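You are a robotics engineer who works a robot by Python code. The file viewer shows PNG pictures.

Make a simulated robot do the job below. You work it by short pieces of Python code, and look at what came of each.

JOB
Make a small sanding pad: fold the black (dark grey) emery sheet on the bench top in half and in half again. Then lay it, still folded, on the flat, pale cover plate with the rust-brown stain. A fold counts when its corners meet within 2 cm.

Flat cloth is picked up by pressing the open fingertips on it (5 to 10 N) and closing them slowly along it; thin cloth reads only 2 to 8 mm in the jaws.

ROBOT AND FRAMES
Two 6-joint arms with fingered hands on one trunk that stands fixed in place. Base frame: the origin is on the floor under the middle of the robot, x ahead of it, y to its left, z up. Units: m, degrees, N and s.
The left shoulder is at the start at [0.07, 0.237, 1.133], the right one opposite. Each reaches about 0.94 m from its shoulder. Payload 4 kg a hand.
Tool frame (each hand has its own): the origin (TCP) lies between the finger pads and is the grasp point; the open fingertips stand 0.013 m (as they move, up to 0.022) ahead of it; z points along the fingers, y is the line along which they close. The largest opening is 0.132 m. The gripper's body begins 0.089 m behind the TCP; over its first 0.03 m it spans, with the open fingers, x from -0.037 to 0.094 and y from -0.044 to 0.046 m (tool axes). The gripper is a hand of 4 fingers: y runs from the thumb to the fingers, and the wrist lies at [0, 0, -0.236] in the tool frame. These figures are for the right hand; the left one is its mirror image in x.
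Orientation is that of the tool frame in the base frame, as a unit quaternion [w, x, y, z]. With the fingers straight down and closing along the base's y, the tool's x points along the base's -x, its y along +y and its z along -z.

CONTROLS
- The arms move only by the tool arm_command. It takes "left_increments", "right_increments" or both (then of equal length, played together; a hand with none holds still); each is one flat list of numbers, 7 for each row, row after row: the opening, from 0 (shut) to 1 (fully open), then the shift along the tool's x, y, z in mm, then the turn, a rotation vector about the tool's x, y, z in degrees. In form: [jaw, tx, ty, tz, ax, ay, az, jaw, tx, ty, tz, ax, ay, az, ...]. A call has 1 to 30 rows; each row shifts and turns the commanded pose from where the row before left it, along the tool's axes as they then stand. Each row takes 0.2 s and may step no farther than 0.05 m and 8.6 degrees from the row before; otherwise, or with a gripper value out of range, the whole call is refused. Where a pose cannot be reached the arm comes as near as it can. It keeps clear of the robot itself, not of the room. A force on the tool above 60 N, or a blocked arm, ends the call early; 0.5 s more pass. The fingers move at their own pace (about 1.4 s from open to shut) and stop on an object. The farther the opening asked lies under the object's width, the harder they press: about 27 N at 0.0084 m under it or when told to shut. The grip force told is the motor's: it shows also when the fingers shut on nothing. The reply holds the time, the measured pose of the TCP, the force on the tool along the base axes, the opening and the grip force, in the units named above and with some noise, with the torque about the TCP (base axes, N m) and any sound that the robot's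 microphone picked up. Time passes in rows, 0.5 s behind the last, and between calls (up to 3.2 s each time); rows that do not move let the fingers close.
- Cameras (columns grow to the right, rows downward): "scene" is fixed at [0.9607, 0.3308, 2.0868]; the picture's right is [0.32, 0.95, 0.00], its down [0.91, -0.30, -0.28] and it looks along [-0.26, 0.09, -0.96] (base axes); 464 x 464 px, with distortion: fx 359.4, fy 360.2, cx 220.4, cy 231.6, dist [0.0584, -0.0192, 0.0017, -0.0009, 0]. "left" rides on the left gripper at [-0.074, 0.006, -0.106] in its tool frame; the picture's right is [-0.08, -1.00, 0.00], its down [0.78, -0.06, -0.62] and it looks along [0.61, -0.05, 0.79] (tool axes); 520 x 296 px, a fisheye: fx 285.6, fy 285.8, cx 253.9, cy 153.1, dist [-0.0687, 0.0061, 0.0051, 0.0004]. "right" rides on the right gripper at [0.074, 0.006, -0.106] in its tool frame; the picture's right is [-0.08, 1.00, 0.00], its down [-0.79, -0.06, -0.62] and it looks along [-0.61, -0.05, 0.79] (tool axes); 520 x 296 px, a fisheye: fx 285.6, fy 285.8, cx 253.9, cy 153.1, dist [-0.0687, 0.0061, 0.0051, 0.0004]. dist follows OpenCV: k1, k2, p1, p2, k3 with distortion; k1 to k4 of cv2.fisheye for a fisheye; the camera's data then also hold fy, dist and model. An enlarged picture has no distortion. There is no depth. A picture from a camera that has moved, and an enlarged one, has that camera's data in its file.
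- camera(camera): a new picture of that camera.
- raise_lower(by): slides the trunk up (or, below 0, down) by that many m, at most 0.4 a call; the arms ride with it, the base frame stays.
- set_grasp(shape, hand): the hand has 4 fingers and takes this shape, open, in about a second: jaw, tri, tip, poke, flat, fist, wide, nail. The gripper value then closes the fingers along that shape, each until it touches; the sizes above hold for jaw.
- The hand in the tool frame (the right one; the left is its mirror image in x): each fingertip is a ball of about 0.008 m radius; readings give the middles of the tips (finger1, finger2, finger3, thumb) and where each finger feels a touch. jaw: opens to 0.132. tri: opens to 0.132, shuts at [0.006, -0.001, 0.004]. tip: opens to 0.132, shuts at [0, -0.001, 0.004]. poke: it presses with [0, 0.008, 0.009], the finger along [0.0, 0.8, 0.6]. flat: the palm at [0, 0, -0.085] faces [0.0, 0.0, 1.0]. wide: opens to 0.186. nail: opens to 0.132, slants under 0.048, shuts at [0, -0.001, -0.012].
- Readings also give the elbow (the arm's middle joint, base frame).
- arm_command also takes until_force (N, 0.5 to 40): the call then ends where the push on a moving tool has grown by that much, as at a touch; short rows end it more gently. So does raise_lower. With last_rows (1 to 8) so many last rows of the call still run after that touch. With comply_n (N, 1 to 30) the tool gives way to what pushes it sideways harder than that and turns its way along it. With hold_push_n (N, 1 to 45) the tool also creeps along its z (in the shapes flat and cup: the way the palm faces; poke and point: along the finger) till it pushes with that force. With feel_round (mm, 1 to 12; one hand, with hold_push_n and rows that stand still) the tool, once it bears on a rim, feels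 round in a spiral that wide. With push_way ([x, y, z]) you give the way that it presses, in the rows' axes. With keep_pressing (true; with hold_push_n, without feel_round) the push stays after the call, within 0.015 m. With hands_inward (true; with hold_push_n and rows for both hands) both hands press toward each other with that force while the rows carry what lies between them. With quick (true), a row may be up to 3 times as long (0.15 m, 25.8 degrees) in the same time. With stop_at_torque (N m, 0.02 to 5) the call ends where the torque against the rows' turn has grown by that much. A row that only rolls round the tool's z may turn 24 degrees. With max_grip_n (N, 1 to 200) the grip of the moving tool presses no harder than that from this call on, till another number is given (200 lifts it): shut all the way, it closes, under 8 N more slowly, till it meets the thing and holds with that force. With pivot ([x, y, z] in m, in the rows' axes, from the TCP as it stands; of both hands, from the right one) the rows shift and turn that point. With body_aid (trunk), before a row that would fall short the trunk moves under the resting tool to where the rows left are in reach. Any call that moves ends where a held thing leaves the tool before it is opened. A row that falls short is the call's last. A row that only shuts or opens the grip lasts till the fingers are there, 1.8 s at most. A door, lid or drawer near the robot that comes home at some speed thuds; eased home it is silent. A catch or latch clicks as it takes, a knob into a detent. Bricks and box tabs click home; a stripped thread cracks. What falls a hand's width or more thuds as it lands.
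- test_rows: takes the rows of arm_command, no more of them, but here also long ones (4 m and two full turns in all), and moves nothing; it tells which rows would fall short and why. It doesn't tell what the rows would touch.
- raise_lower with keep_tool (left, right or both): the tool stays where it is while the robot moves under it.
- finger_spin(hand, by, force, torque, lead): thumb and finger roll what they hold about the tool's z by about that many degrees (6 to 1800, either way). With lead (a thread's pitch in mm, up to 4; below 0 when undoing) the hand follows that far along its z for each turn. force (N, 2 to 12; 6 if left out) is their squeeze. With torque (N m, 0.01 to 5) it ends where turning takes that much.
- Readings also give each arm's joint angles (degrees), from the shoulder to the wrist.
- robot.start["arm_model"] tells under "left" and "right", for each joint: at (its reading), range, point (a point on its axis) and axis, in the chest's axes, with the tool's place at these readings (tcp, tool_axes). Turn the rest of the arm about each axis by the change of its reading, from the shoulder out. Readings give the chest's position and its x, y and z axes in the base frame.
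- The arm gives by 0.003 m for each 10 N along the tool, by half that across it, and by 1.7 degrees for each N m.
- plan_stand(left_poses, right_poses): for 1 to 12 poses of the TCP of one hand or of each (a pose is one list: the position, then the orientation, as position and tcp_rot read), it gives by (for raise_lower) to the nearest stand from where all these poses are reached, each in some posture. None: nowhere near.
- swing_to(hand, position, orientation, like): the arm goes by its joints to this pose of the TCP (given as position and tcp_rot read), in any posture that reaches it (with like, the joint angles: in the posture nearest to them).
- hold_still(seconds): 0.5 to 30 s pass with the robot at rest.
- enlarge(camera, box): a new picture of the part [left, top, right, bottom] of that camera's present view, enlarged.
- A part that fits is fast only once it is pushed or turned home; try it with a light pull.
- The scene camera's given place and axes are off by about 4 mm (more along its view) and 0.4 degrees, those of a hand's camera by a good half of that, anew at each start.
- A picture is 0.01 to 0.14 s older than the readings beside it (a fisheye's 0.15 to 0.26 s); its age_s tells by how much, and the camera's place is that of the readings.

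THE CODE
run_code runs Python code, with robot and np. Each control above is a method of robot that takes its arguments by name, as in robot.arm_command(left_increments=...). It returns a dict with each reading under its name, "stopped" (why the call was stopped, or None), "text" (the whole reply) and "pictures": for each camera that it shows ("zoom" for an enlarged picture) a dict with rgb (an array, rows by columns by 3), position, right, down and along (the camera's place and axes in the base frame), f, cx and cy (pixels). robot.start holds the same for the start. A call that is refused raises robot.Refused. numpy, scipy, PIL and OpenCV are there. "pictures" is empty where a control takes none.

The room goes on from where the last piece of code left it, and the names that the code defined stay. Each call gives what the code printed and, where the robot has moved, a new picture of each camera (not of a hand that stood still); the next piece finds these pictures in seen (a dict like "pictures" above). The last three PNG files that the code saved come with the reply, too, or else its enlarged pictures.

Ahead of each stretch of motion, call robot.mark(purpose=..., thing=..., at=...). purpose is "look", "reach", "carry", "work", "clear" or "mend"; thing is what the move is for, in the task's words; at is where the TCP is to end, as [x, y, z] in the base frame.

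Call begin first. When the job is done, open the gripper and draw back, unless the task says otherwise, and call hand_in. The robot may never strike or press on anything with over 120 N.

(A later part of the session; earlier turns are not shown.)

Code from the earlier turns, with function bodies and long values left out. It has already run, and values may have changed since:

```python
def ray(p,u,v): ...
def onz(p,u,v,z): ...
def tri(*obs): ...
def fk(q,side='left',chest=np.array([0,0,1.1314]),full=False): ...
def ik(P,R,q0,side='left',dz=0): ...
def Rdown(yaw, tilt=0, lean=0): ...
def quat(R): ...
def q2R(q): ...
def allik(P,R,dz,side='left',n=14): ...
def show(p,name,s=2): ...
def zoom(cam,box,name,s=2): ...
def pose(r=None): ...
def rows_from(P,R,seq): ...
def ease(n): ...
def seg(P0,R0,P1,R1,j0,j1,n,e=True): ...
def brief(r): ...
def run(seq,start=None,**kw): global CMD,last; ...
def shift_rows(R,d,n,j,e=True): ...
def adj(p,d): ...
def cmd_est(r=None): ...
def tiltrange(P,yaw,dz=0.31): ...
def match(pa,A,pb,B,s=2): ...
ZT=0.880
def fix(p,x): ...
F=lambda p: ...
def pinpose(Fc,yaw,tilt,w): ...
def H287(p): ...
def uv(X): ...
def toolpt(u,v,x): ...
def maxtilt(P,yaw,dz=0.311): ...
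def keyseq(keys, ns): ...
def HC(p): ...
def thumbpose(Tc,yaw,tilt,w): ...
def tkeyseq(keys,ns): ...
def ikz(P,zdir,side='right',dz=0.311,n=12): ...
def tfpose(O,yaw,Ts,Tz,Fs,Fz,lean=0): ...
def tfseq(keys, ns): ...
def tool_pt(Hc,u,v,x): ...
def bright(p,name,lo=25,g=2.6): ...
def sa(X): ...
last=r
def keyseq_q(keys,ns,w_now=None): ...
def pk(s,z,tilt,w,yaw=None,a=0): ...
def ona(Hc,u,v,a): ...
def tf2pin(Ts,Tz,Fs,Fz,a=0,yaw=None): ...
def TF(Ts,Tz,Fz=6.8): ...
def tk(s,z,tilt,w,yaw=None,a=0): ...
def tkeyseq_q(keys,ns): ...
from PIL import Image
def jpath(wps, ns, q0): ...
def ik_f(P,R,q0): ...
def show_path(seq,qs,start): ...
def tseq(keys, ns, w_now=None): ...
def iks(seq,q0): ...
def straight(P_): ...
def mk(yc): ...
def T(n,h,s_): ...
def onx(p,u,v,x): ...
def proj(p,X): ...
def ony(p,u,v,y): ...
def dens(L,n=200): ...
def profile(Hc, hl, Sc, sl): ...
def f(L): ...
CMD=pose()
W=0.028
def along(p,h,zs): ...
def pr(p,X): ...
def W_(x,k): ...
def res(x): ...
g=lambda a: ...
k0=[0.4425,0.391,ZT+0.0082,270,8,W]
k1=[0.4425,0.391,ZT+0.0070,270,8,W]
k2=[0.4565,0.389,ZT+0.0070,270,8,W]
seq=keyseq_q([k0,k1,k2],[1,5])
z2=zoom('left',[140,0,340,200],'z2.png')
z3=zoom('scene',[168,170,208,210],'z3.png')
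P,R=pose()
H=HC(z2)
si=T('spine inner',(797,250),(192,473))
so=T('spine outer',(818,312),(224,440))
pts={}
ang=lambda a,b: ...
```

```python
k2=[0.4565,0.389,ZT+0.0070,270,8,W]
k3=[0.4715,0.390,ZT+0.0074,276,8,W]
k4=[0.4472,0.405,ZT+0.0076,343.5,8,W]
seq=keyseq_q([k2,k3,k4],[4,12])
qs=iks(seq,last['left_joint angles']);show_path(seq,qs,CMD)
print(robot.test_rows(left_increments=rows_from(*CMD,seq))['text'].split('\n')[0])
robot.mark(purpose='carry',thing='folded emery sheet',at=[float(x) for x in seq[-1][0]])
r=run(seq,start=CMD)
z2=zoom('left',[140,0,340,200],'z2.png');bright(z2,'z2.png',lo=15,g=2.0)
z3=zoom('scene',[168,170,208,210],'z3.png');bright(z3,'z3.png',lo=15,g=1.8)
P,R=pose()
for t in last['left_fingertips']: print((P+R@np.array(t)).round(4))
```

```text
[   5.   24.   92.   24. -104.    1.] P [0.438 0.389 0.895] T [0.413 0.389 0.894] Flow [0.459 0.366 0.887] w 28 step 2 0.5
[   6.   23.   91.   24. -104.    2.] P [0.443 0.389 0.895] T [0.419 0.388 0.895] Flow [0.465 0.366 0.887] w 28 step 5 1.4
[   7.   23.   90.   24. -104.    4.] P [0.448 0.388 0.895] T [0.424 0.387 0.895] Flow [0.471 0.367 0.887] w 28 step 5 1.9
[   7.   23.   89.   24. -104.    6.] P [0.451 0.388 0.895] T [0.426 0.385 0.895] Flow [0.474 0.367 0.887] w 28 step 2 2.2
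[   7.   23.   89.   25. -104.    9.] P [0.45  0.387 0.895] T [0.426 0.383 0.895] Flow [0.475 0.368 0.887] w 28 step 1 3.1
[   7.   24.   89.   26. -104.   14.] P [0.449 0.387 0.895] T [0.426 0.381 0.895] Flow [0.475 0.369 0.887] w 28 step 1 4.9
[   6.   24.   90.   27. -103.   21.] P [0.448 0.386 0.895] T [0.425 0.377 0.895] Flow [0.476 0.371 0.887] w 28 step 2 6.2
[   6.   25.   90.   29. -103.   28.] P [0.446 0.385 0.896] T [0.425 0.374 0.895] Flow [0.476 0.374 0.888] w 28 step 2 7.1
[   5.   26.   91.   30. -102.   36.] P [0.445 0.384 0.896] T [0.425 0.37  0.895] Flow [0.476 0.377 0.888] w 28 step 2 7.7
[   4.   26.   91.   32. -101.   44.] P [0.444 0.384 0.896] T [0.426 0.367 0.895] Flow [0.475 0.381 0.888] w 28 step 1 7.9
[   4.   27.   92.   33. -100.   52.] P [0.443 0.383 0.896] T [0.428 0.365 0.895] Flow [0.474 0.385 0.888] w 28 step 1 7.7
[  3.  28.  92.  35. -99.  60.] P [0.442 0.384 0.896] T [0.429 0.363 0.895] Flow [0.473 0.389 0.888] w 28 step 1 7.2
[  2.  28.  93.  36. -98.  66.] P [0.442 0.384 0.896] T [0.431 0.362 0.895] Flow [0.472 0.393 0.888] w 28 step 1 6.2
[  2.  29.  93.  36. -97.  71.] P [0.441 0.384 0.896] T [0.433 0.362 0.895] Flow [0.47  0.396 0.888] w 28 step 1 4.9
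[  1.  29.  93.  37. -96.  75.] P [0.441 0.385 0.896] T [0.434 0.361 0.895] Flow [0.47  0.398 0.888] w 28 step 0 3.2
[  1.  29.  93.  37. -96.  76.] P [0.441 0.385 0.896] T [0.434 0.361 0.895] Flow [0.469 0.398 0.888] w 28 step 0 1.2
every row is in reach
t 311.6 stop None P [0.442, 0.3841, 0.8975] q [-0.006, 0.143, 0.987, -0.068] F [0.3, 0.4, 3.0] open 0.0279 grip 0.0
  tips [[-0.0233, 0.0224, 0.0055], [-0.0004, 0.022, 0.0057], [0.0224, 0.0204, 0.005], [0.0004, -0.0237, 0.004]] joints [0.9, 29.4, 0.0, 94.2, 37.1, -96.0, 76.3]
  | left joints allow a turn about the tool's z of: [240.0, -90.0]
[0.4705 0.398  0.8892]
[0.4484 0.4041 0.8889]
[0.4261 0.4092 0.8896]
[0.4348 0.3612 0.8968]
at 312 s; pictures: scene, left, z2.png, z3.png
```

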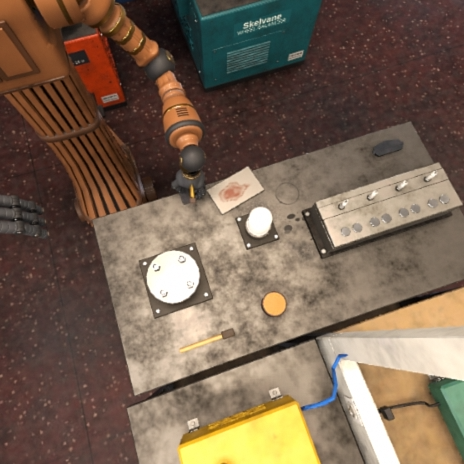

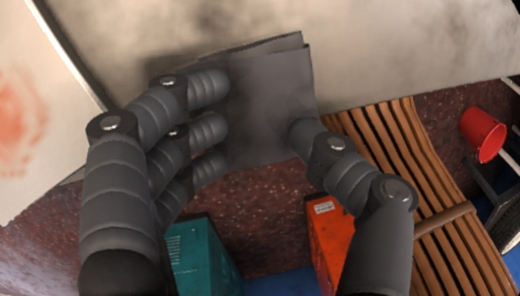

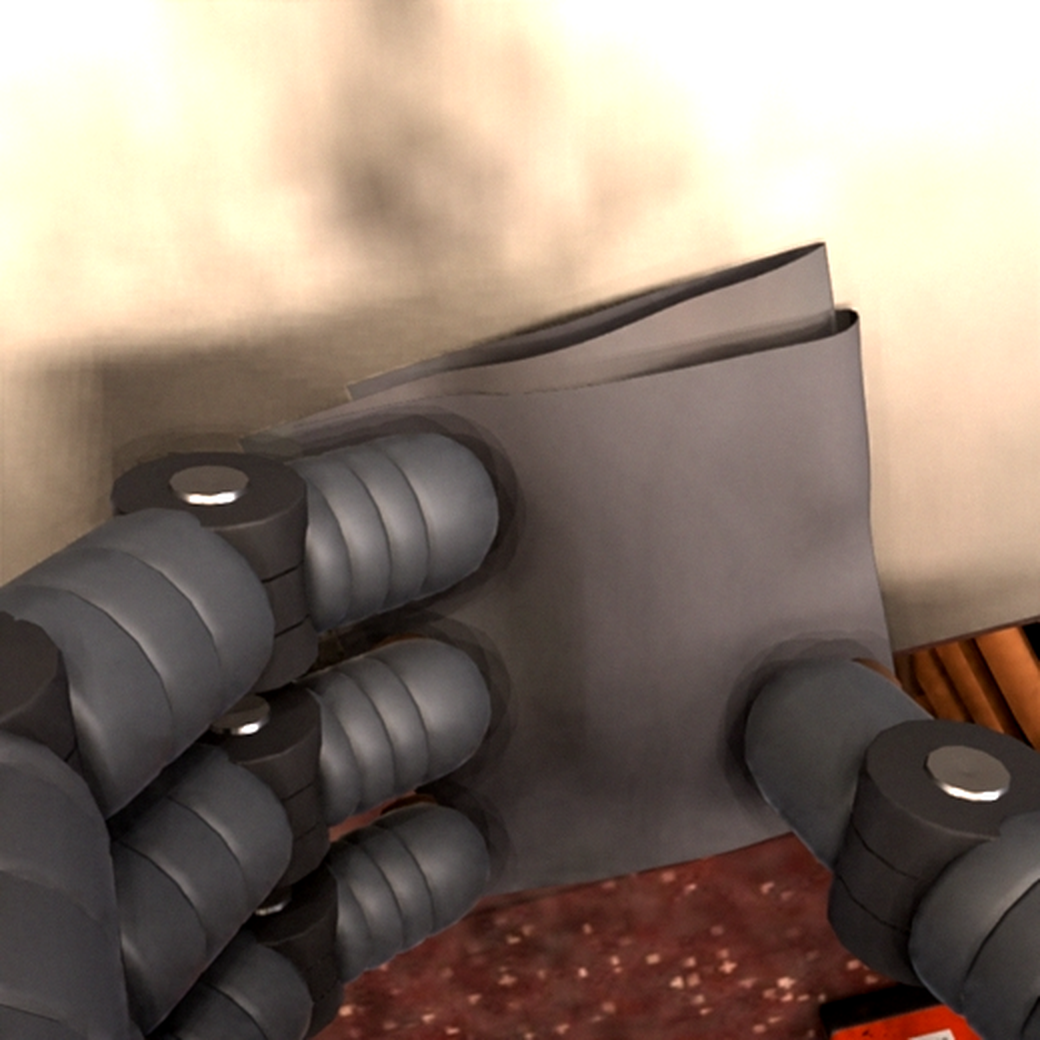

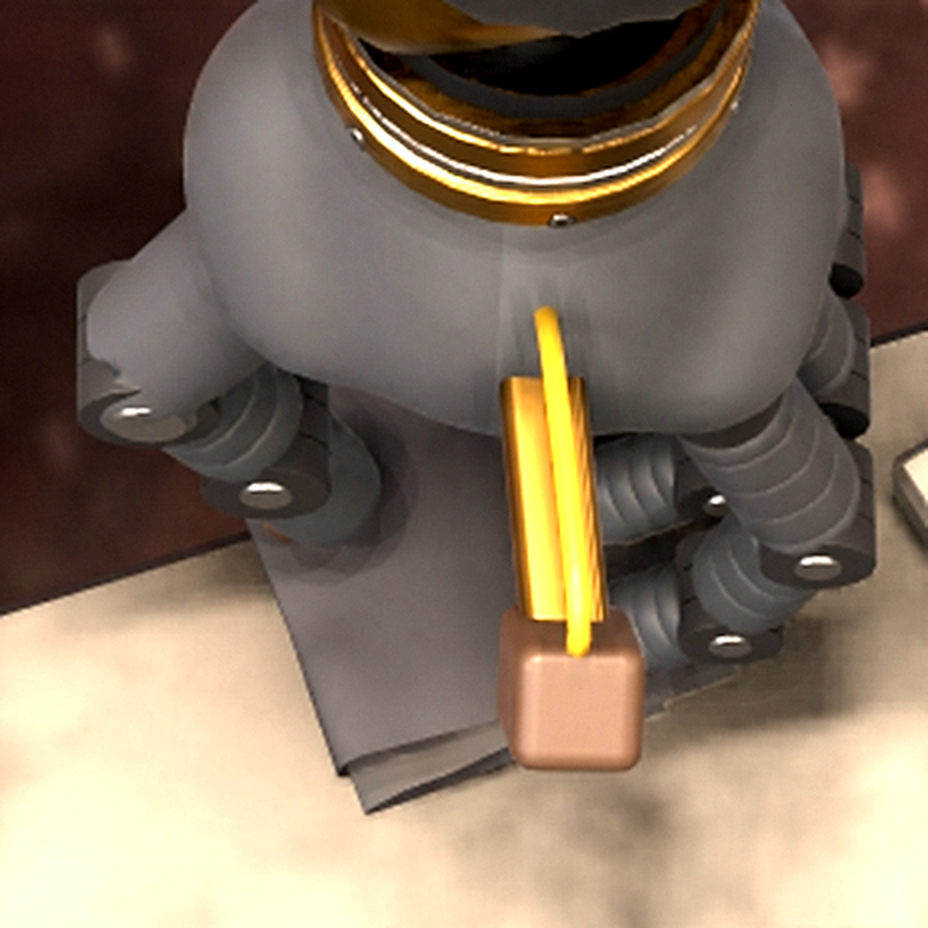

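```python
H=HC(z2);S=adj(z3,[-.010,.004,0])
for n,h,z in [('bi',(347,386),1.5),('fi',(238,438),2),('si',(824,243),2),('so',(858,315),3),('edge',(895,652),0),('edge',(1035,617),0),('f1',(425,510),9),('f2',(422,705),9),('sp1a',(485,900),3),('sp1b',(620,872),4),('sp1d',(790,835),3),('sp2',(893,665),2)]:
    print(n,onz(H,h[0]/2,h[1]/2,ZT+z/1000).round(4))
for n,h,z in [('si',(367,813),2),('so',(338,773),3),('bi',(664,712),1.5),('edge',(247,541),0)]:
    print(n,onz(S,h[0]/2,h[1]/2,ZT+z/1000).round(4))
```

```text
bi [0.4813 0.4027 0.8815]
fi [0.4793 0.4143 0.882 ]
si [0.4829 0.3556 0.882 ]
so [0.4759 0.3531 0.883 ]
edge [0.4342 0.3508 0.88  ]
edge [0.4341 0.3336 0.88  ]
f1 [0.4704 0.3984 0.889 ]
f2 [0.4491 0.4053 0.889 ]
sp1a [0.4143 0.4074 0.883 ]
sp1b [0.4142 0.3895 0.884 ]
sp1d [0.4124 0.367  0.883 ]
sp2 [0.4338 0.3517 0.882 ]
si [0.4843 0.3535 0.882 ]
so [0.4771 0.3512 0.883 ]
bi [0.4828 0.4017 0.8815]
edge [0.4347 0.349  0.88  ]
at 312 s; pictures: none, as the robot has not moved
```

```python
k4=[0.4472,0.405,ZT+0.0076,343.5,8,W]
k5=[0.4432,0.405,ZT+0.0080,343.5,8,W]
k6=[0.4432,0.405,ZT+0.052,343.5,8,W]
seq=keyseq_q([k4,k5],[2])+keyseq_q([k5,k6],[5])
robot.mark(purpose='reach',thing='folded emery sheet',at=[0.419,0.378,0.886])
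r=run(seq,start=CMD)
z2=zoom('left',[170,0,330,130],'z2.png');bright(z2,'z2.png',lo=15,g=2.0)
z3=zoom('scene',[172,176,208,210],'z3.png');bright(z3,'z3.png',lo=15,g=1.8)
P,R=pose()
for t in last['left_fingertips']: print((P+R@np.array(t)).round(4))
```

```text
t 313.5 stop None P [0.4383, 0.3835, 0.9401] q [-0.007, 0.143, 0.987, -0.068] F [0.1, -0.4, -0.3] open 0.0277 grip 0.1
  tips [[-0.023, 0.0219, 0.0058], [-0.0001, 0.0219, 0.0056], [0.0234, 0.0218, 0.0057], [0.0004, -0.0237, 0.004]] joints [0.5, 33.2, 0.0, 100.8, 41.6, -100.5, 80.8]
  | left joints allow a turn about the tool's z of: [250.0, -90.0]
[0.4663 0.397  0.9315]
[0.4444 0.4035 0.9316]
[0.4218 0.4101 0.9313]
[0.4311 0.3606 0.9394]
at 313 s; pictures: scene, left, z2.png, z3.png
```

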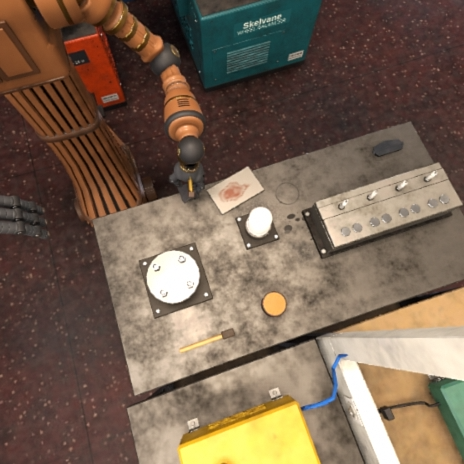

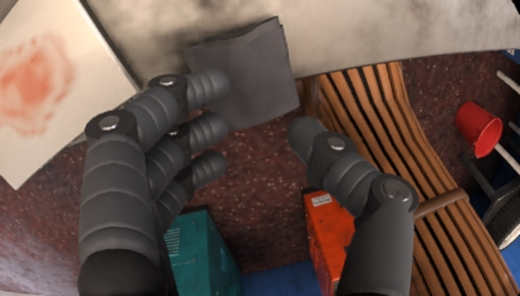

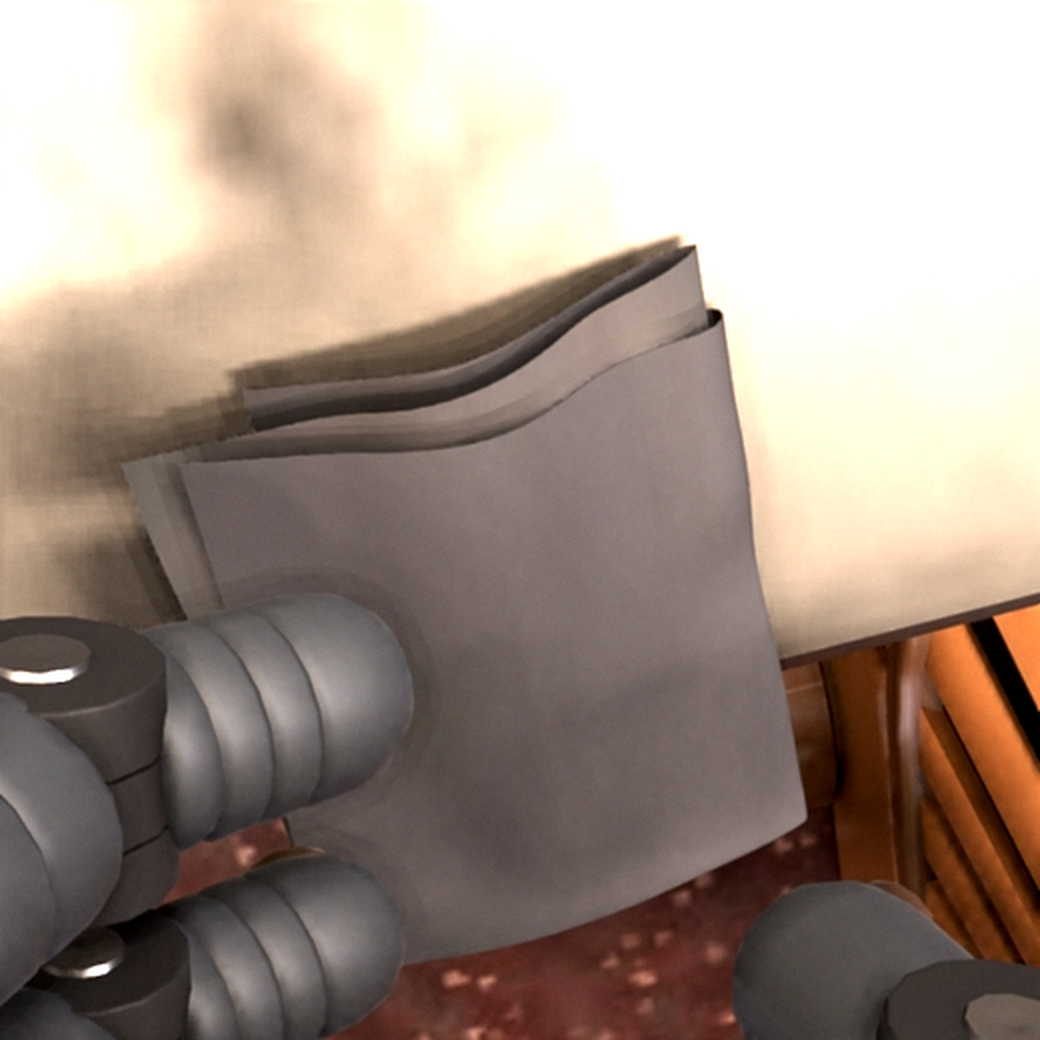

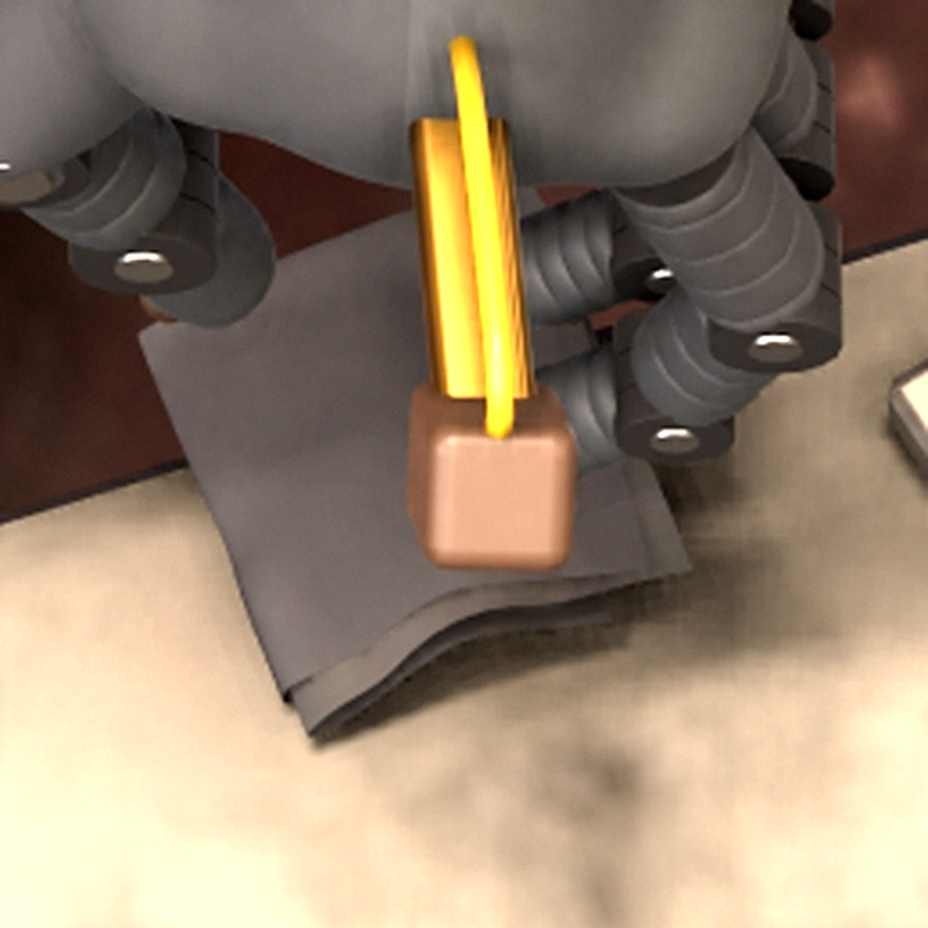

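```python
H=HC(z2);S=adj(z3,[-.010,.004,0])
for n,h,s_,z in [('bi',(244,390),(613,621),2),('fi',(121,464),(691,569),5),('fo',(180,465),(649,570),8),('si',(696,246),(311,734),2),('so',(721,314),(283,694),3),('fc',(807,819),(139,334),2),('edge',(780,660),(186,468),0)]:
    print(n,onz(H,h[0]/2,h[1]/2,ZT+z/1000).round(4),onz(S,s_[0]/2,s_[1]/2,ZT+z/1000).round(4))
print('sp1',[onz(H,u/2,v/2,ZT+z/1000).round(4).tolist() for u,v,z in [(405,963,8),(520,942,11),(660,892,8)]],onz(S,400/2,212/2,ZT+.011).round(4))
print('end',onz(H,287/2,830/2,ZT+.007).round(4),onz(S,590/2,330/2,ZT+.007).round(4))
```

```text
bi [0.4751 0.4021 0.882 ] [0.4762 0.4007 0.882 ]
fi [0.4723 0.4153 0.885 ] [0.4735 0.413  0.885 ]
fo [0.4716 0.4095 0.888 ] [0.473  0.4073 0.888 ]
si [0.4771 0.3568 0.882 ] [0.4789 0.3561 0.882 ]
so [0.4709 0.3555 0.883 ] [0.4724 0.3541 0.883 ]
fc [0.4122 0.3528 0.882 ] [0.4142 0.3506 0.882 ]
edge [0.4324 0.3533 0.88  ] [0.4347 0.351  0.88  ]
sp1 [[0.4105, 0.404, 0.888], [0.4113, 0.39, 0.891], [0.4112, 0.3724, 0.888]] [0.4121 0.3902 0.891 ]
end [0.4309 0.412  0.887 ] [0.4358 0.4103 0.887 ]
at 313 s; pictures: none, as the robot has not moved
```

```python
P0,R0=CMD
for yc in (258.5,258,259,257.5):
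    keys=[[*P0,343.5,8,W],[0.410,0.381,0.948,300,-14,0.036],[0.385,0.380,0.920,yc,-42,0.052],[0.382,0.380,0.898,yc,-66,0.056],[0.385,0.380,0.889,263,-78,0.056]]
    seq=tseq(keys,[9,8,4,3])
    qs=iks(seq,last['left_joint angles']);print(yc,qs[-11:,4].round(0),qs[-11:,5].round(0))
    t=robot.test_rows(left_increments=rows_from(P0,R0,seq))['text'].split('\n')[0];print(t)
    if t.startswith('every') and abs(qs[-1,4])<60: break
show_path(seq,qs,CMD)
```

```text
258.5 [ 25.  25.  25.  23.  19.  16. -18.   4.   6.   9.  10.] [-53. -44. -35. -27. -19.  -9.   1.  10.  17.  23.  26.]
every row is in reach
[   1.   33.  101.   41. -101.   80.] P [0.437 0.385 0.94 ] T [0.429 0.361 0.939] Flow [0.465 0.398 0.932] w 28 step 1 1.1
[   0.   32.  102.   39. -102.   77.] P [0.435 0.384 0.941] T [0.426 0.362 0.94 ] Flow [0.464 0.396 0.934] w 28 step 2 3.1
[  -0.   32.  103.   36. -102.   73.] P [0.432 0.384 0.942] T [0.422 0.362 0.94 ] Flow [0.462 0.394 0.935] w 28 step 3 4.6
[  -1.   31.  105.   33. -102.   69.] P [0.429 0.383 0.943] T [0.417 0.362 0.94 ] Flow [0.46  0.391 0.938] w 28 step 4 5.8
[  -3.   30.  108.   30. -102.   63.] P [0.425 0.383 0.945] T [0.41  0.362 0.94 ] Flow [0.458 0.389 0.94 ] w 31 step 4 6.7
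[  -5.   30.  111.   27. -101.   58.] P [0.421 0.382 0.946] T [0.404 0.364 0.94 ] Flow [0.454 0.385 0.943] w 31 step 4 7.1
[ -8.  30. 114.  24. -98.  52.] P [0.417 0.382 0.947] T [0.397 0.364 0.939] Flow [0.452 0.382 0.946] w 36 step 4 7.2
[-11.  30. 116.  22. -95.  48.] P [0.413 0.381 0.948] T [0.392 0.366 0.938] Flow [0.448 0.378 0.948] w 36 step 4 6.9
[-14.  31. 119.  21. -91.  44.] P [0.41  0.381 0.948] T [0.387 0.368 0.937] Flow [0.444 0.374 0.949] w 36 step 3 6.2
[-17.  33. 120.  21. -86.  40.] P [0.407 0.381 0.947] T [0.383 0.37  0.935] Flow [0.44  0.371 0.95 ] w 36 step 3 6.3
[-21.  35. 122.  21. -79.  36.] P [0.403 0.381 0.945] T [0.378 0.372 0.931] Flow [0.437 0.367 0.95 ] w 39 step 4 7.2
[-25.  39. 122.  22. -72.  32.] P [0.399 0.38  0.942] T [0.374 0.376 0.927] Flow [0.431 0.363 0.948] w 39 step 5 7.6
[-29.  42. 122.  24. -63.  29.] P [0.396 0.38  0.938] T [0.369 0.378 0.921] Flow [0.426 0.36  0.947] w 44 step 5 7.5
[-33.  46. 122.  25. -53.  26.] P [0.392 0.38  0.934] T [0.366 0.381 0.915] Flow [0.42  0.356 0.945] w 44 step 6 7.1
[-37.  48. 120.  25. -44.  23.] P [0.389 0.38  0.929] T [0.363 0.383 0.907] Flow [0.416 0.354 0.943] w 49 step 6 6.3
[-40.  49. 118.  25. -35.  20.] P [0.387 0.38  0.925] T [0.361 0.385 0.899] Flow [0.412 0.352 0.941] w 52 step 5 5.3
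[-41.  48. 117.  23. -27.  20.] P [0.385 0.38  0.92 ] T [0.361 0.385 0.893] Flow [0.408 0.352 0.939] w 52 step 5 4.5
[-43.  46. 114.  19. -19.  20.] P [0.384 0.38  0.915] T [0.362 0.385 0.884] Flow [0.407 0.352 0.938] w 56 step 5 5.4
[-43.  42. 110.  16.  -9.  19.] P [0.383 0.38  0.909] T [0.364 0.384 0.876] Flow [0.403 0.352 0.935] w 56 step 6 6.5
[-43.  38. 105. -18.   1.  49.] P [0.382 0.38  0.903] T [0.367 0.383 0.868] Flow [0.399 0.353 0.932] w 56 step 6 6.5
[-41.  34. 100.   4.  10.  24.] P [0.382 0.38  0.898] T [0.37  0.382 0.862] Flow [0.396 0.354 0.929] w 56 step 5 5.6
[-40.  31.  96.   6.  17.  19.] P [0.383 0.38  0.894] T [0.374 0.382 0.857] Flow [0.395 0.354 0.926] w 56 step 4 5.4
[-38.  27.  91.   9.  23.  15.] P [0.384 0.38  0.89 ] T [0.379 0.381 0.853] Flow [0.394 0.355 0.924] w 56 step 4 5.2
[-37.  26.  90.  10.  26.  13.] P [0.385 0.38  0.889] T [0.381 0.38  0.851] Flow [0.394 0.356 0.923] w 56 step 2 2.4
at 313 s; pictures: scene
```

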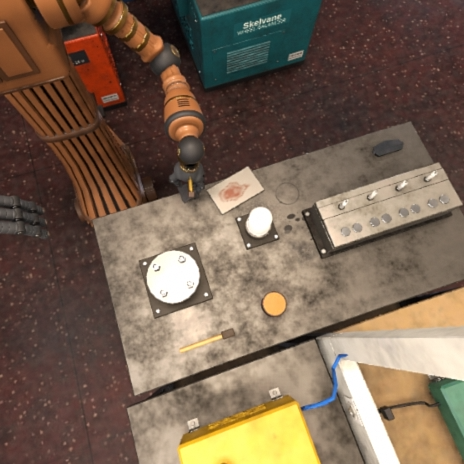

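```python
robot.mark(purpose='reach',thing='folded emery sheet',at=[0.419,0.380,0.888])
r=run(seq,start=CMD)
z2=zoom('left',[185,45,295,175],'z2.png')
a=z2['rgb'].astype(float);g=np.clip((a/255)**0.5*330-50,0,255).astype(np.uint8);Image.fromarray(g).resize((1040,1040),Image.LANCZOS).save('z2.png')
z3=zoom('scene',[175,177,205,207],'z3.png');bright(z3,'z3.png',lo=15,g=1.8)
P,R=pose()
for t in last['left_fingertips']: print((P+R@np.array(t)).round(4))
```

```text
t 318.7 stop None P [0.3849, 0.3794, 0.8897] q [0.472, 0.582, 0.514, 0.417] F [-0.2, -0.9, -0.3] open 0.0546 grip 0.0
  tips [[-0.0232, 0.0363, 0.0043], [-0.0005, 0.0359, 0.006], [0.0231, 0.0346, 0.0049], [0.0005, -0.0368, 0.0036]] joints [-37.1, 26.0, 0.0, 89.6, 9.9, 26.4, 13.1]
  | left joints allow a turn about the tool's z of: [180.0, -160.0]
[0.3936 0.3549 0.9243]
[0.398  0.3773 0.9236]
[0.3996 0.4008 0.9225]
[0.3809 0.3804 0.8529]
at 319 s; pictures: scene, left, z2.png, z3.png
```

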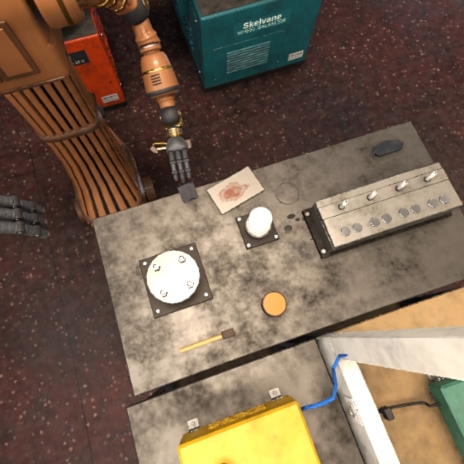

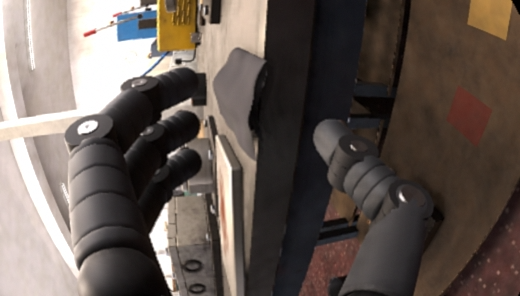

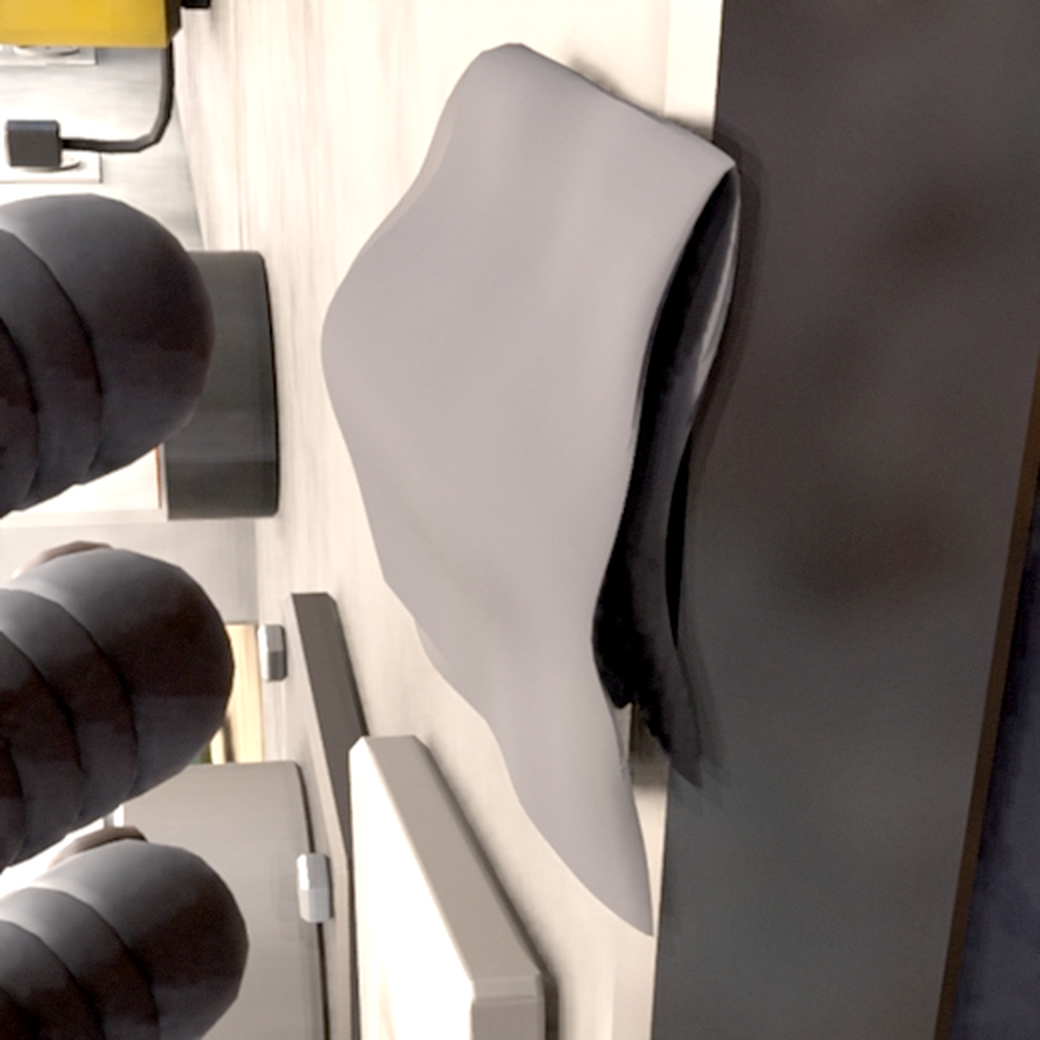

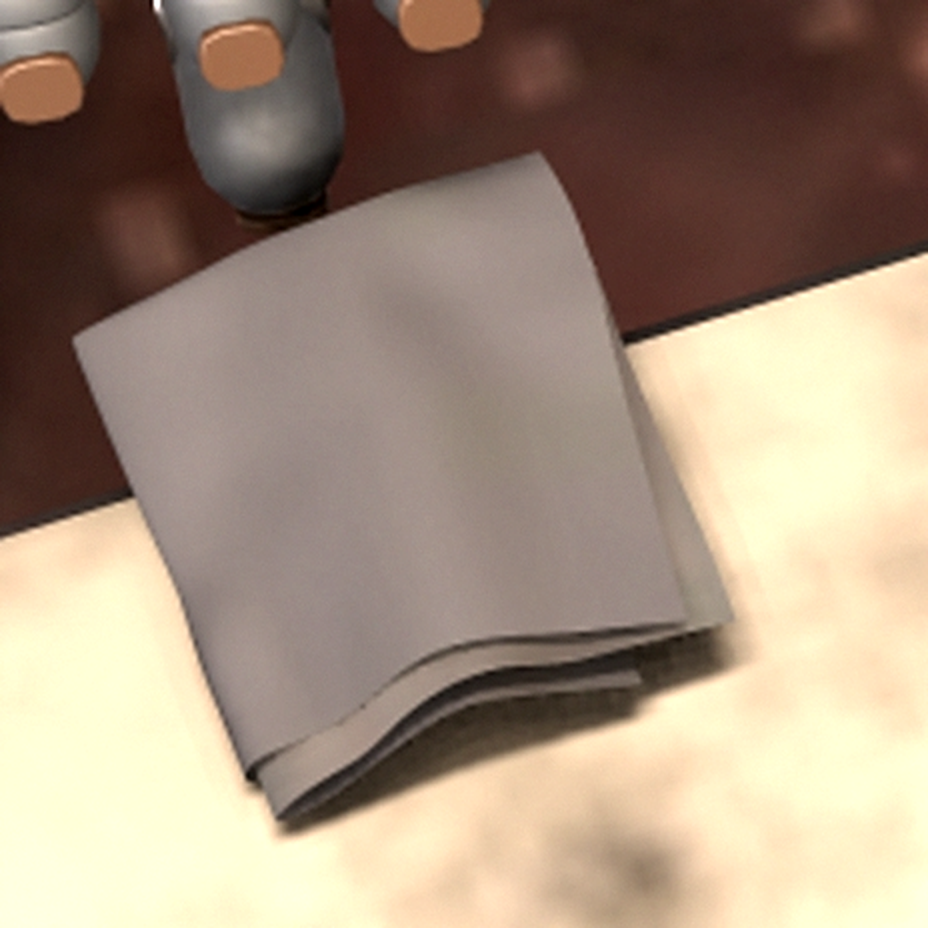

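```python
H=HC(z2);S=adj(z3,[-.010,.004,0])
fc=T('fold corner',(737,165),(74,339))
e1=T('flap end, spine 1',(653,936),(542,152))
so=T('spine2 outer end',(510,44),(248,774))
fo=T('flap outer corner',(385,580),(686,622))
ap=T('apex outer',(322,345),(490,638))
for x in (0.410,0.414,0.418): print('base end spine1',onx(H,701,786,x),'dist',round(np.linalg.norm(onx(H,701,786,x)-onx(H,653,936,x))*1000,1))
for n,s_ in [('flap outer',(686,622)),('flap inner',(735,622)),('base inner',(641,684))]:
    print(n,[(z,onz(S,s_[0]/2,s_[1]/2,ZT+z/1000).round(4).tolist(),proj(H,onz(S,s_[0]/2,s_[1]/2,ZT+z/1000))) for z in (3,8,13,18)])
print('shadows',onz(S,637/2,712/2,ZT).round(4),onz(S,742/2,662/2,ZT).round(4))
print('edge',onz(S,132/2,497/2,ZT).round(4),'face top',[onx(H,u,v,0.431) for u,v in [(718,60),(660,900)]])
print('spine1 profile top',[(round(float(onx(H,u,v,0.413)[1])*1000,1),round(float(onx(H,u,v,0.413)[2]-ZT)*1000,1)) for u,v in [(737,165),(690,235),(650,340),(632,450),(610,560),(592,630),(610,710),(635,800),(653,936)]])
print('spine1 profile base',[(round(float(onx(H,u,v,0.413)[1])*1000,1),round(float(onx(H,u,v,0.413)[2]-ZT)*1000,1)) for u,v in [(737,165),(740,230),(715,350),(688,440),(667,560),(677,650),(701,786)]])
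```

```text
fold corner [0.4134 0.3512 0.8806] z mm 0.6 [0.0006, 0.0006]
flap end, spine 1 [0.4096 0.4094 0.8837] z mm 3.7 [0.0002, 0.0002]
spine2 outer end [0.4738 0.3546 0.8857] z mm 5.7 [0.0005, 0.0005]
flap outer corner [0.4763 0.4073 0.897 ] z mm 17.0 [0.0005, 0.0005]
apex outer [0.4742 0.3837 0.9033] z mm 23.3 [0.0011, 0.0011]
base end spine1 [0.41   0.3967 0.8807] dist 13.5
base end spine1 [0.414  0.3989 0.8796] dist 14.0
base end spine1 [0.418  0.4012 0.8784] dist 14.5
flap outer [(3, [0.471, 0.4076, 0.883], (530, 594)), (8, [0.473, 0.4073, 0.888], (478, 585)), (13, [0.4749, 0.407, 0.893], (427, 576)), (18, [0.4769, 0.4067, 0.898], (376, 568))]
flap inner [(3, [0.4728, 0.413, 0.883], (525, 634)), (8, [0.4747, 0.4127, 0.888], (475, 626)), (13, [0.4767, 0.4124, 0.893], (425, 617)), (18, [0.4787, 0.412, 0.898], (374, 608))]
base inner [(3, [0.4766, 0.4004, 0.883], (522, 506)), (8, [0.4786, 0.4001, 0.888], (471, 498)), (13, [0.4806, 0.3999, 0.893], (420, 490)), (18, [0.4825, 0.3996, 0.898], (369, 482))]
shadows [0.4786 0.3991 0.88  ] [0.4766 0.4125 0.88  ]
edge [0.4345 0.3513 0.88  ] face top [array([0.431 , 0.3485, 0.8777]), array([0.431 , 0.4201, 0.8777])]
spine1 profile top [(351.7, 0.7), (356.3, 3.6), (363.3, 5.9), (371.1, 6.7), (379.3, 7.9), (384.8, 9.0), (391.4, 7.4), (399.3, 5.0), (411.9, 2.9)]
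spine1 profile base [(351.7, 0.7), (355.9, 0.1), (364.1, 1.3), (370.5, 2.8), (379.5, 3.7), (386.7, 2.5), (398.4, -0.2)]
at 319 s; pictures: none, as the robot has not moved
```

```python
P0,R0=CMD
keys=[[*P0,263,-78,0.056],[0.4172,0.3795,0.887,263,-78,0.036]]
seq=tseq(keys,[5])
Pg=np.array([0.4178,0.3795,0.887]);Rg=Rdown(263,-78)
seq+=[(Pg,Rg,w/0.132) for w in (0.028,0.020,0.013,0.007)]+[(Pg,Rg,0.0)]*2
robot.mark(purpose='reach',thing='folded emery sheet',at=[float(x) for x in Pg])
r=run(seq,start=CMD,max_grip_n=6)
z2=zoom('left',[185,60,325,200],'z2.png')
a=z2['rgb'].astype(float);g=np.clip((a/255)**0.5*330-50,0,255).astype(np.uint8);Image.fromarray(g).resize((1040,1040),Image.LANCZOS).save('z2.png')
z3=zoom('scene',[175,177,205,207],'z3.png');bright(z3,'z3.png',lo=15,g=1.8)
P,R=pose()
for t in last['left_fingertips']: print((P+R@np.array(t)).round(4))
```

```text
t 323.3 stop None P [0.4155, 0.3801, 0.8865] q [0.471, 0.583, 0.514, 0.417] F [-5.0, 0.8, 1.9] open 0.0 grip 6.1
  tips [[-0.0221, 0.004, 0.0056], [-0.0001, 0.0092, 0.0067], [0.0232, 0.0025, 0.0056], [-0.0003, -0.0095, 0.0055]] joints [-32.6, 25.2, 0.0, 87.7, 5.5, 23.8, 17.0]
  | left_mean force: [-1.16, 0.11, -0.02]
  | left_touch: [-, -, -, [0.0068, -0.0127, 0.0157]]
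  | left joints allow a turn about the tool's z of: [190.0, -150.0]
[0.419  0.3574 0.8892]
[0.4239 0.3789 0.8941]
[0.4243 0.4024 0.8878]
[0.4188 0.3794 0.8761]
at 323 s; pictures: scene, left, z2.png, z3.png
```

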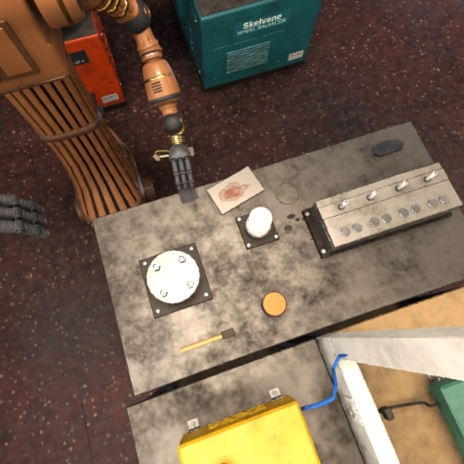

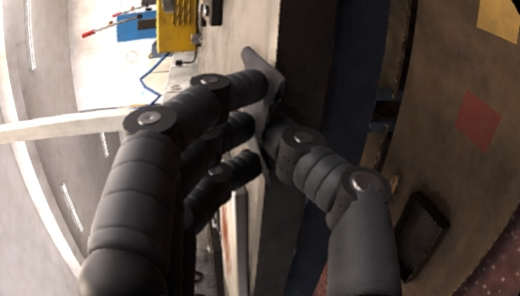

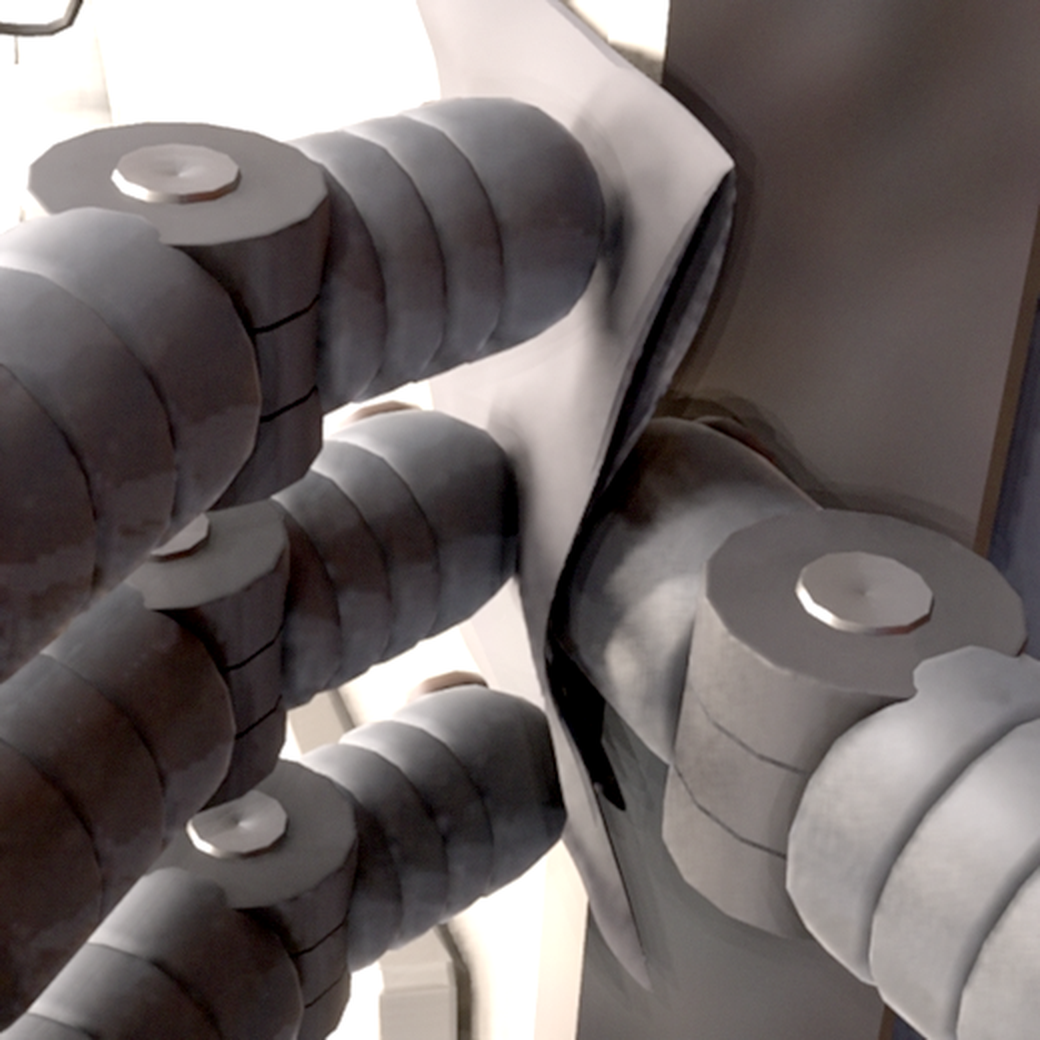

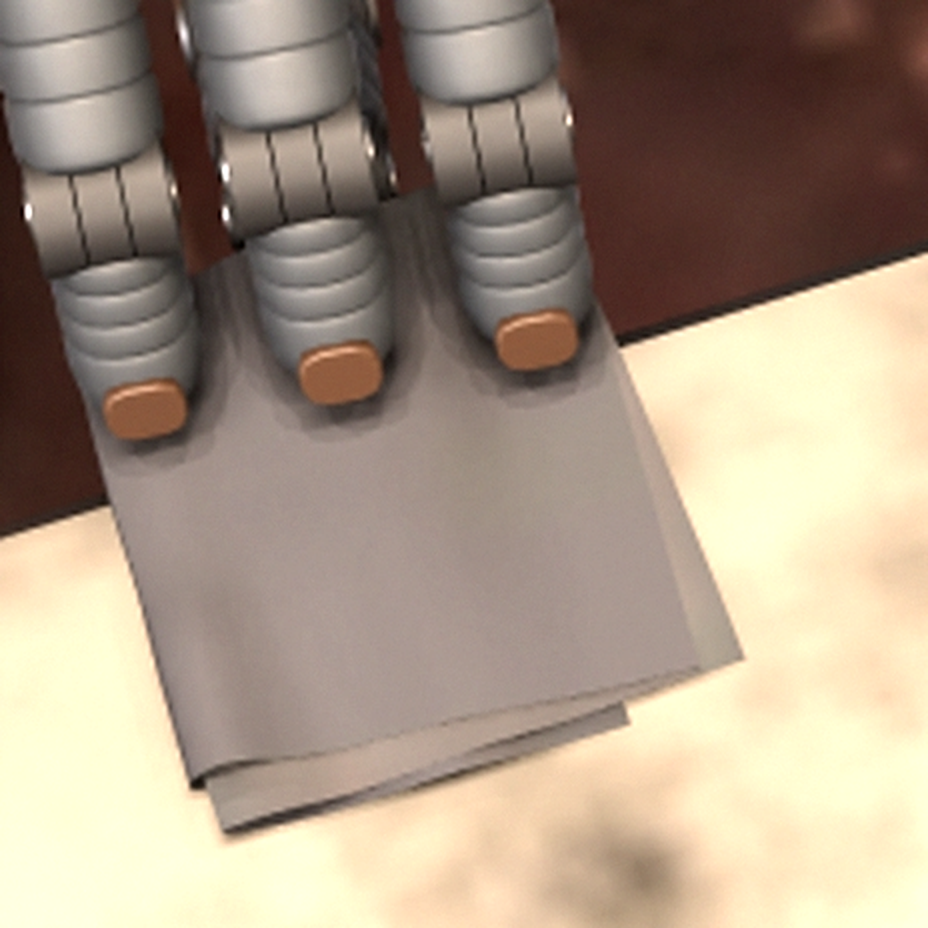

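```python
z1=zoom('scene',[203,160,268,222],'z1.png');S1=adj(z1,[-.010,.004,0])
P0,R0=CMD
keys=[[*P0,263,-78,0],[0.4125,0.3795,0.905,263,-81,0],[0.412,0.42,0.934,266,-84,0],[0.410,0.55,0.934,275,-84,0],[0.409,0.578,0.915,277,-84,0]]
seq=tseq(keys,[3,3,5,3]);seq=[(p,R_,0.0) for p,R_,j in seq]
qs=iks(seq,last['left_joint angles']);show_path(seq,qs,CMD)
print(robot.test_rows(left_increments=rows_from(P0,R0,seq))['text'].split('\n')[0])
```

```text
[-33.  25.  88.   6.  24.  17.] P [0.416 0.38  0.89 ] T [0.418 0.379 0.879] Flow [0.42  0.356 0.897] w 0 step 3 0.6
[-33.  25.  88.   8.  25.  15.] P [0.414 0.38  0.897] T [0.416 0.379 0.886] Flow [0.417 0.356 0.904] w 0 step 7 1.2
[-34.  26.  89.   9.  26.  14.] P [0.412 0.38  0.905] T [0.415 0.379 0.894] Flow [0.416 0.356 0.912] w 0 step 8 1.2
[-35.  27.  90.  13.  27.  11.] P [0.412 0.386 0.916] T [0.415 0.386 0.905] Flow [0.416 0.363 0.923] w 0 step 13 1.3
[-36.  29.  91.  19.  28.   8.] P [0.412 0.402 0.928] T [0.415 0.402 0.918] Flow [0.416 0.378 0.936] w 0 step 20 1.7
[-36.  31.  91.  24.  30.   6.] P [0.412 0.42  0.934] T [0.415 0.42  0.924] Flow [0.416 0.397 0.941] w 0 step 19 1.4
[-36.  33.  89.  28.  31.   5.] P [0.412 0.442 0.934] T [0.415 0.442 0.924] Flow [0.417 0.419 0.941] w 0 step 22 1.6
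[-36.  36.  87.  32.  32.   4.] P [0.411 0.472 0.934] T [0.414 0.472 0.924] Flow [0.417 0.449 0.941] w 0 step 29 2.0
[-35.  38.  84.  36.  34.   4.] P [0.411 0.503 0.934] T [0.414 0.503 0.924] Flow [0.417 0.48  0.941] w 0 step 31 2.1
[-35.  40.  82.  38.  35.   4.] P [0.41  0.531 0.934] T [0.413 0.531 0.924] Flow [0.418 0.508 0.941] w 0 step 28 1.9
[-34.  41.  80.  40.  36.   5.] P [0.41  0.55  0.934] T [0.413 0.55  0.924] Flow [0.418 0.528 0.941] w 0 step 19 1.3
[-33.  41.  77.  39.  37.   6.] P [0.41  0.563 0.929] T [0.412 0.563 0.919] Flow [0.418 0.541 0.937] w 0 step 14 0.9
[-31.  40.  74.  36.  38.   9.] P [0.409 0.574 0.92 ] T [0.412 0.574 0.91 ] Flow [0.418 0.552 0.927] w 0 step 14 0.8
[-30.  39.  72.  35.  38.  10.] P [0.409 0.578 0.915] T [0.412 0.578 0.905] Flow [0.418 0.556 0.922] w 0 step 7 0.3
every row is in reach
at 323 s; pictures: scene, z1.png
```

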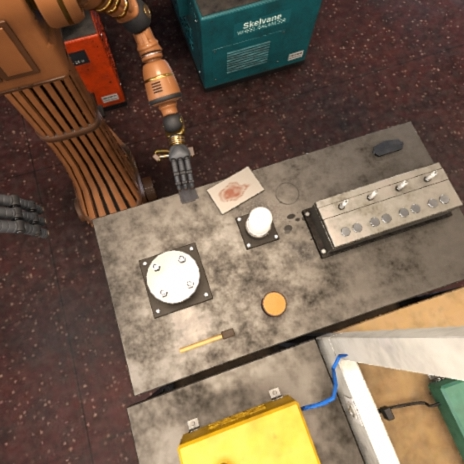

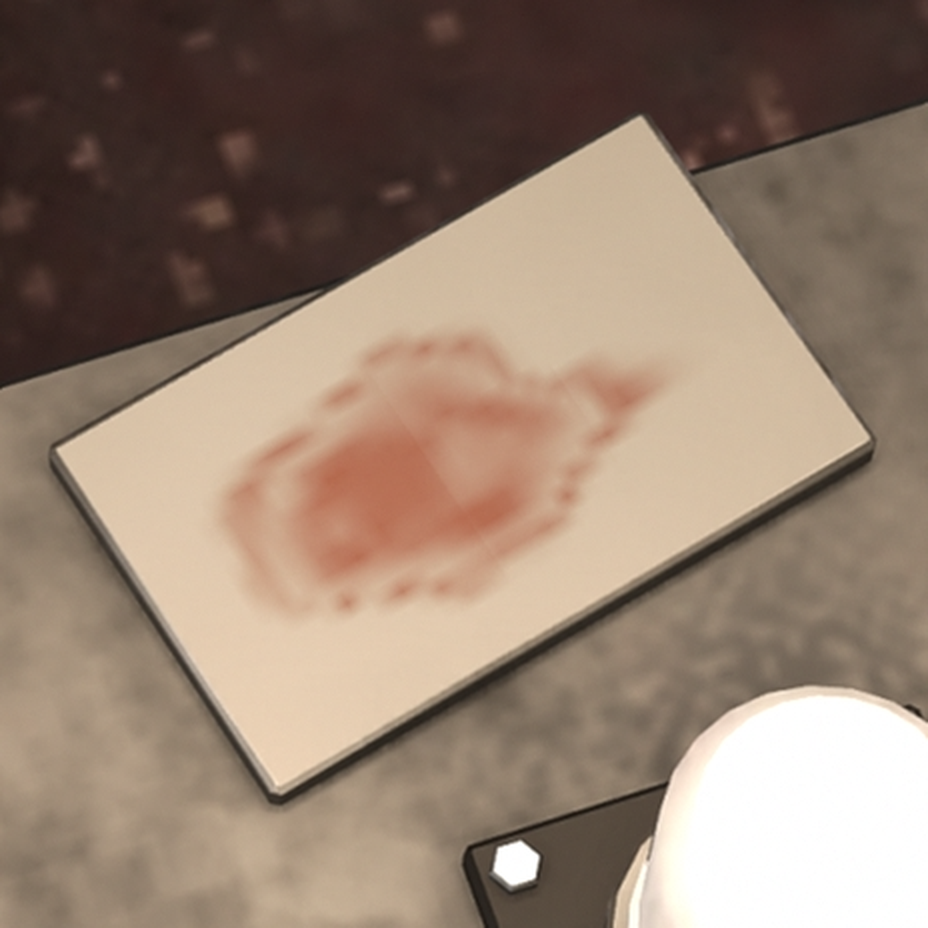

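```python
PL={n:onz(S1,u/2,v/2,0.8875) for n,(u,v) in dict(A=(645,112),B=(48,449),C=(272,797),D=(878,441)).items()}
print({k:v.round(4).tolist() for k,v in PL.items()},'bench edge',onz(S1,700/2,173/2,ZT).round(4),onz(S1,20/2,382/2,ZT).round(4))
edge_x=lambda y:PL['B'][0]+(y-PL['B'][1])*(PL['A'][0]-PL['B'][0])/(PL['A'][1]-PL['B'][1])
print([round(edge_x(y),4) for y in (0.56,0.57,0.58)])
keys=[[*P0,263,-78,0],[0.4125,0.3795,0.905,263,-81,0],[0.412,0.42,0.934,266,-84,0],[0.411,0.548,0.934,275,-84,0],[0.411,0.572,0.918,277,-84,0]]
seq=tseq(keys,[3,3,5,3]);seq=[(p,R_,0.0) for p,R_,j in seq]
robot.mark(purpose='carry',thing='folded emery sheet',at=[0.412,0.572,0.896])
r=run(seq,start=CMD,max_grip_n=6)
z2=zoom('left',[175,20,345,220],'z2.png')
a=z2['rgb'].astype(float);g=np.clip((a/255)**0.6*310-35,0,255).astype(np.uint8);Image.fromarray(g).resize((1040,1040),Image.LANCZOS).save('z2.png')
z3=zoom('scene',[222,158,262,198],'z3.png');bright(z3,'z3.png',lo=10,g=1.3)
P,R=pose()
for t in last['left_fingertips']: print((P+R@np.array(t)).round(4))
```

```text
{'A': [0.4171, 0.6207, 0.8875], 'B': [0.4572, 0.4469, 0.8875], 'C': [0.5627, 0.4709, 0.8875], 'D': [0.5213, 0.6456, 0.8875]} bench edge [0.4345 0.6301 0.88  ] [0.4344 0.4464 0.88  ]
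[np.float64(0.4311), np.float64(0.4288), np.float64(0.4265)]
t 327.4 stop None P [0.4103, 0.5727, 0.9196] q [0.444, 0.492, 0.555, 0.503] F [-0.6, -0.9, -1.0] open 0.0 grip 3.1
  tips [[-0.0234, 0.0025, 0.0039], [-0.0001, 0.0092, 0.0067], [0.0232, -0.0014, 0.0037], [0.0005, -0.0086, 0.0053]] joints [-31.2, 39.5, 0.0, 73.9, 36.9, 37.6, 8.1]
  | left joints allow a turn about the tool's z of: [180.0, -160.0]
[0.4173 0.55   0.9216]
[0.4178 0.5735 0.9281]
[0.411  0.5962 0.9179]
[0.4146 0.5738 0.9105]
at 327 s; pictures: scene, left, z2.png, z3.png
```

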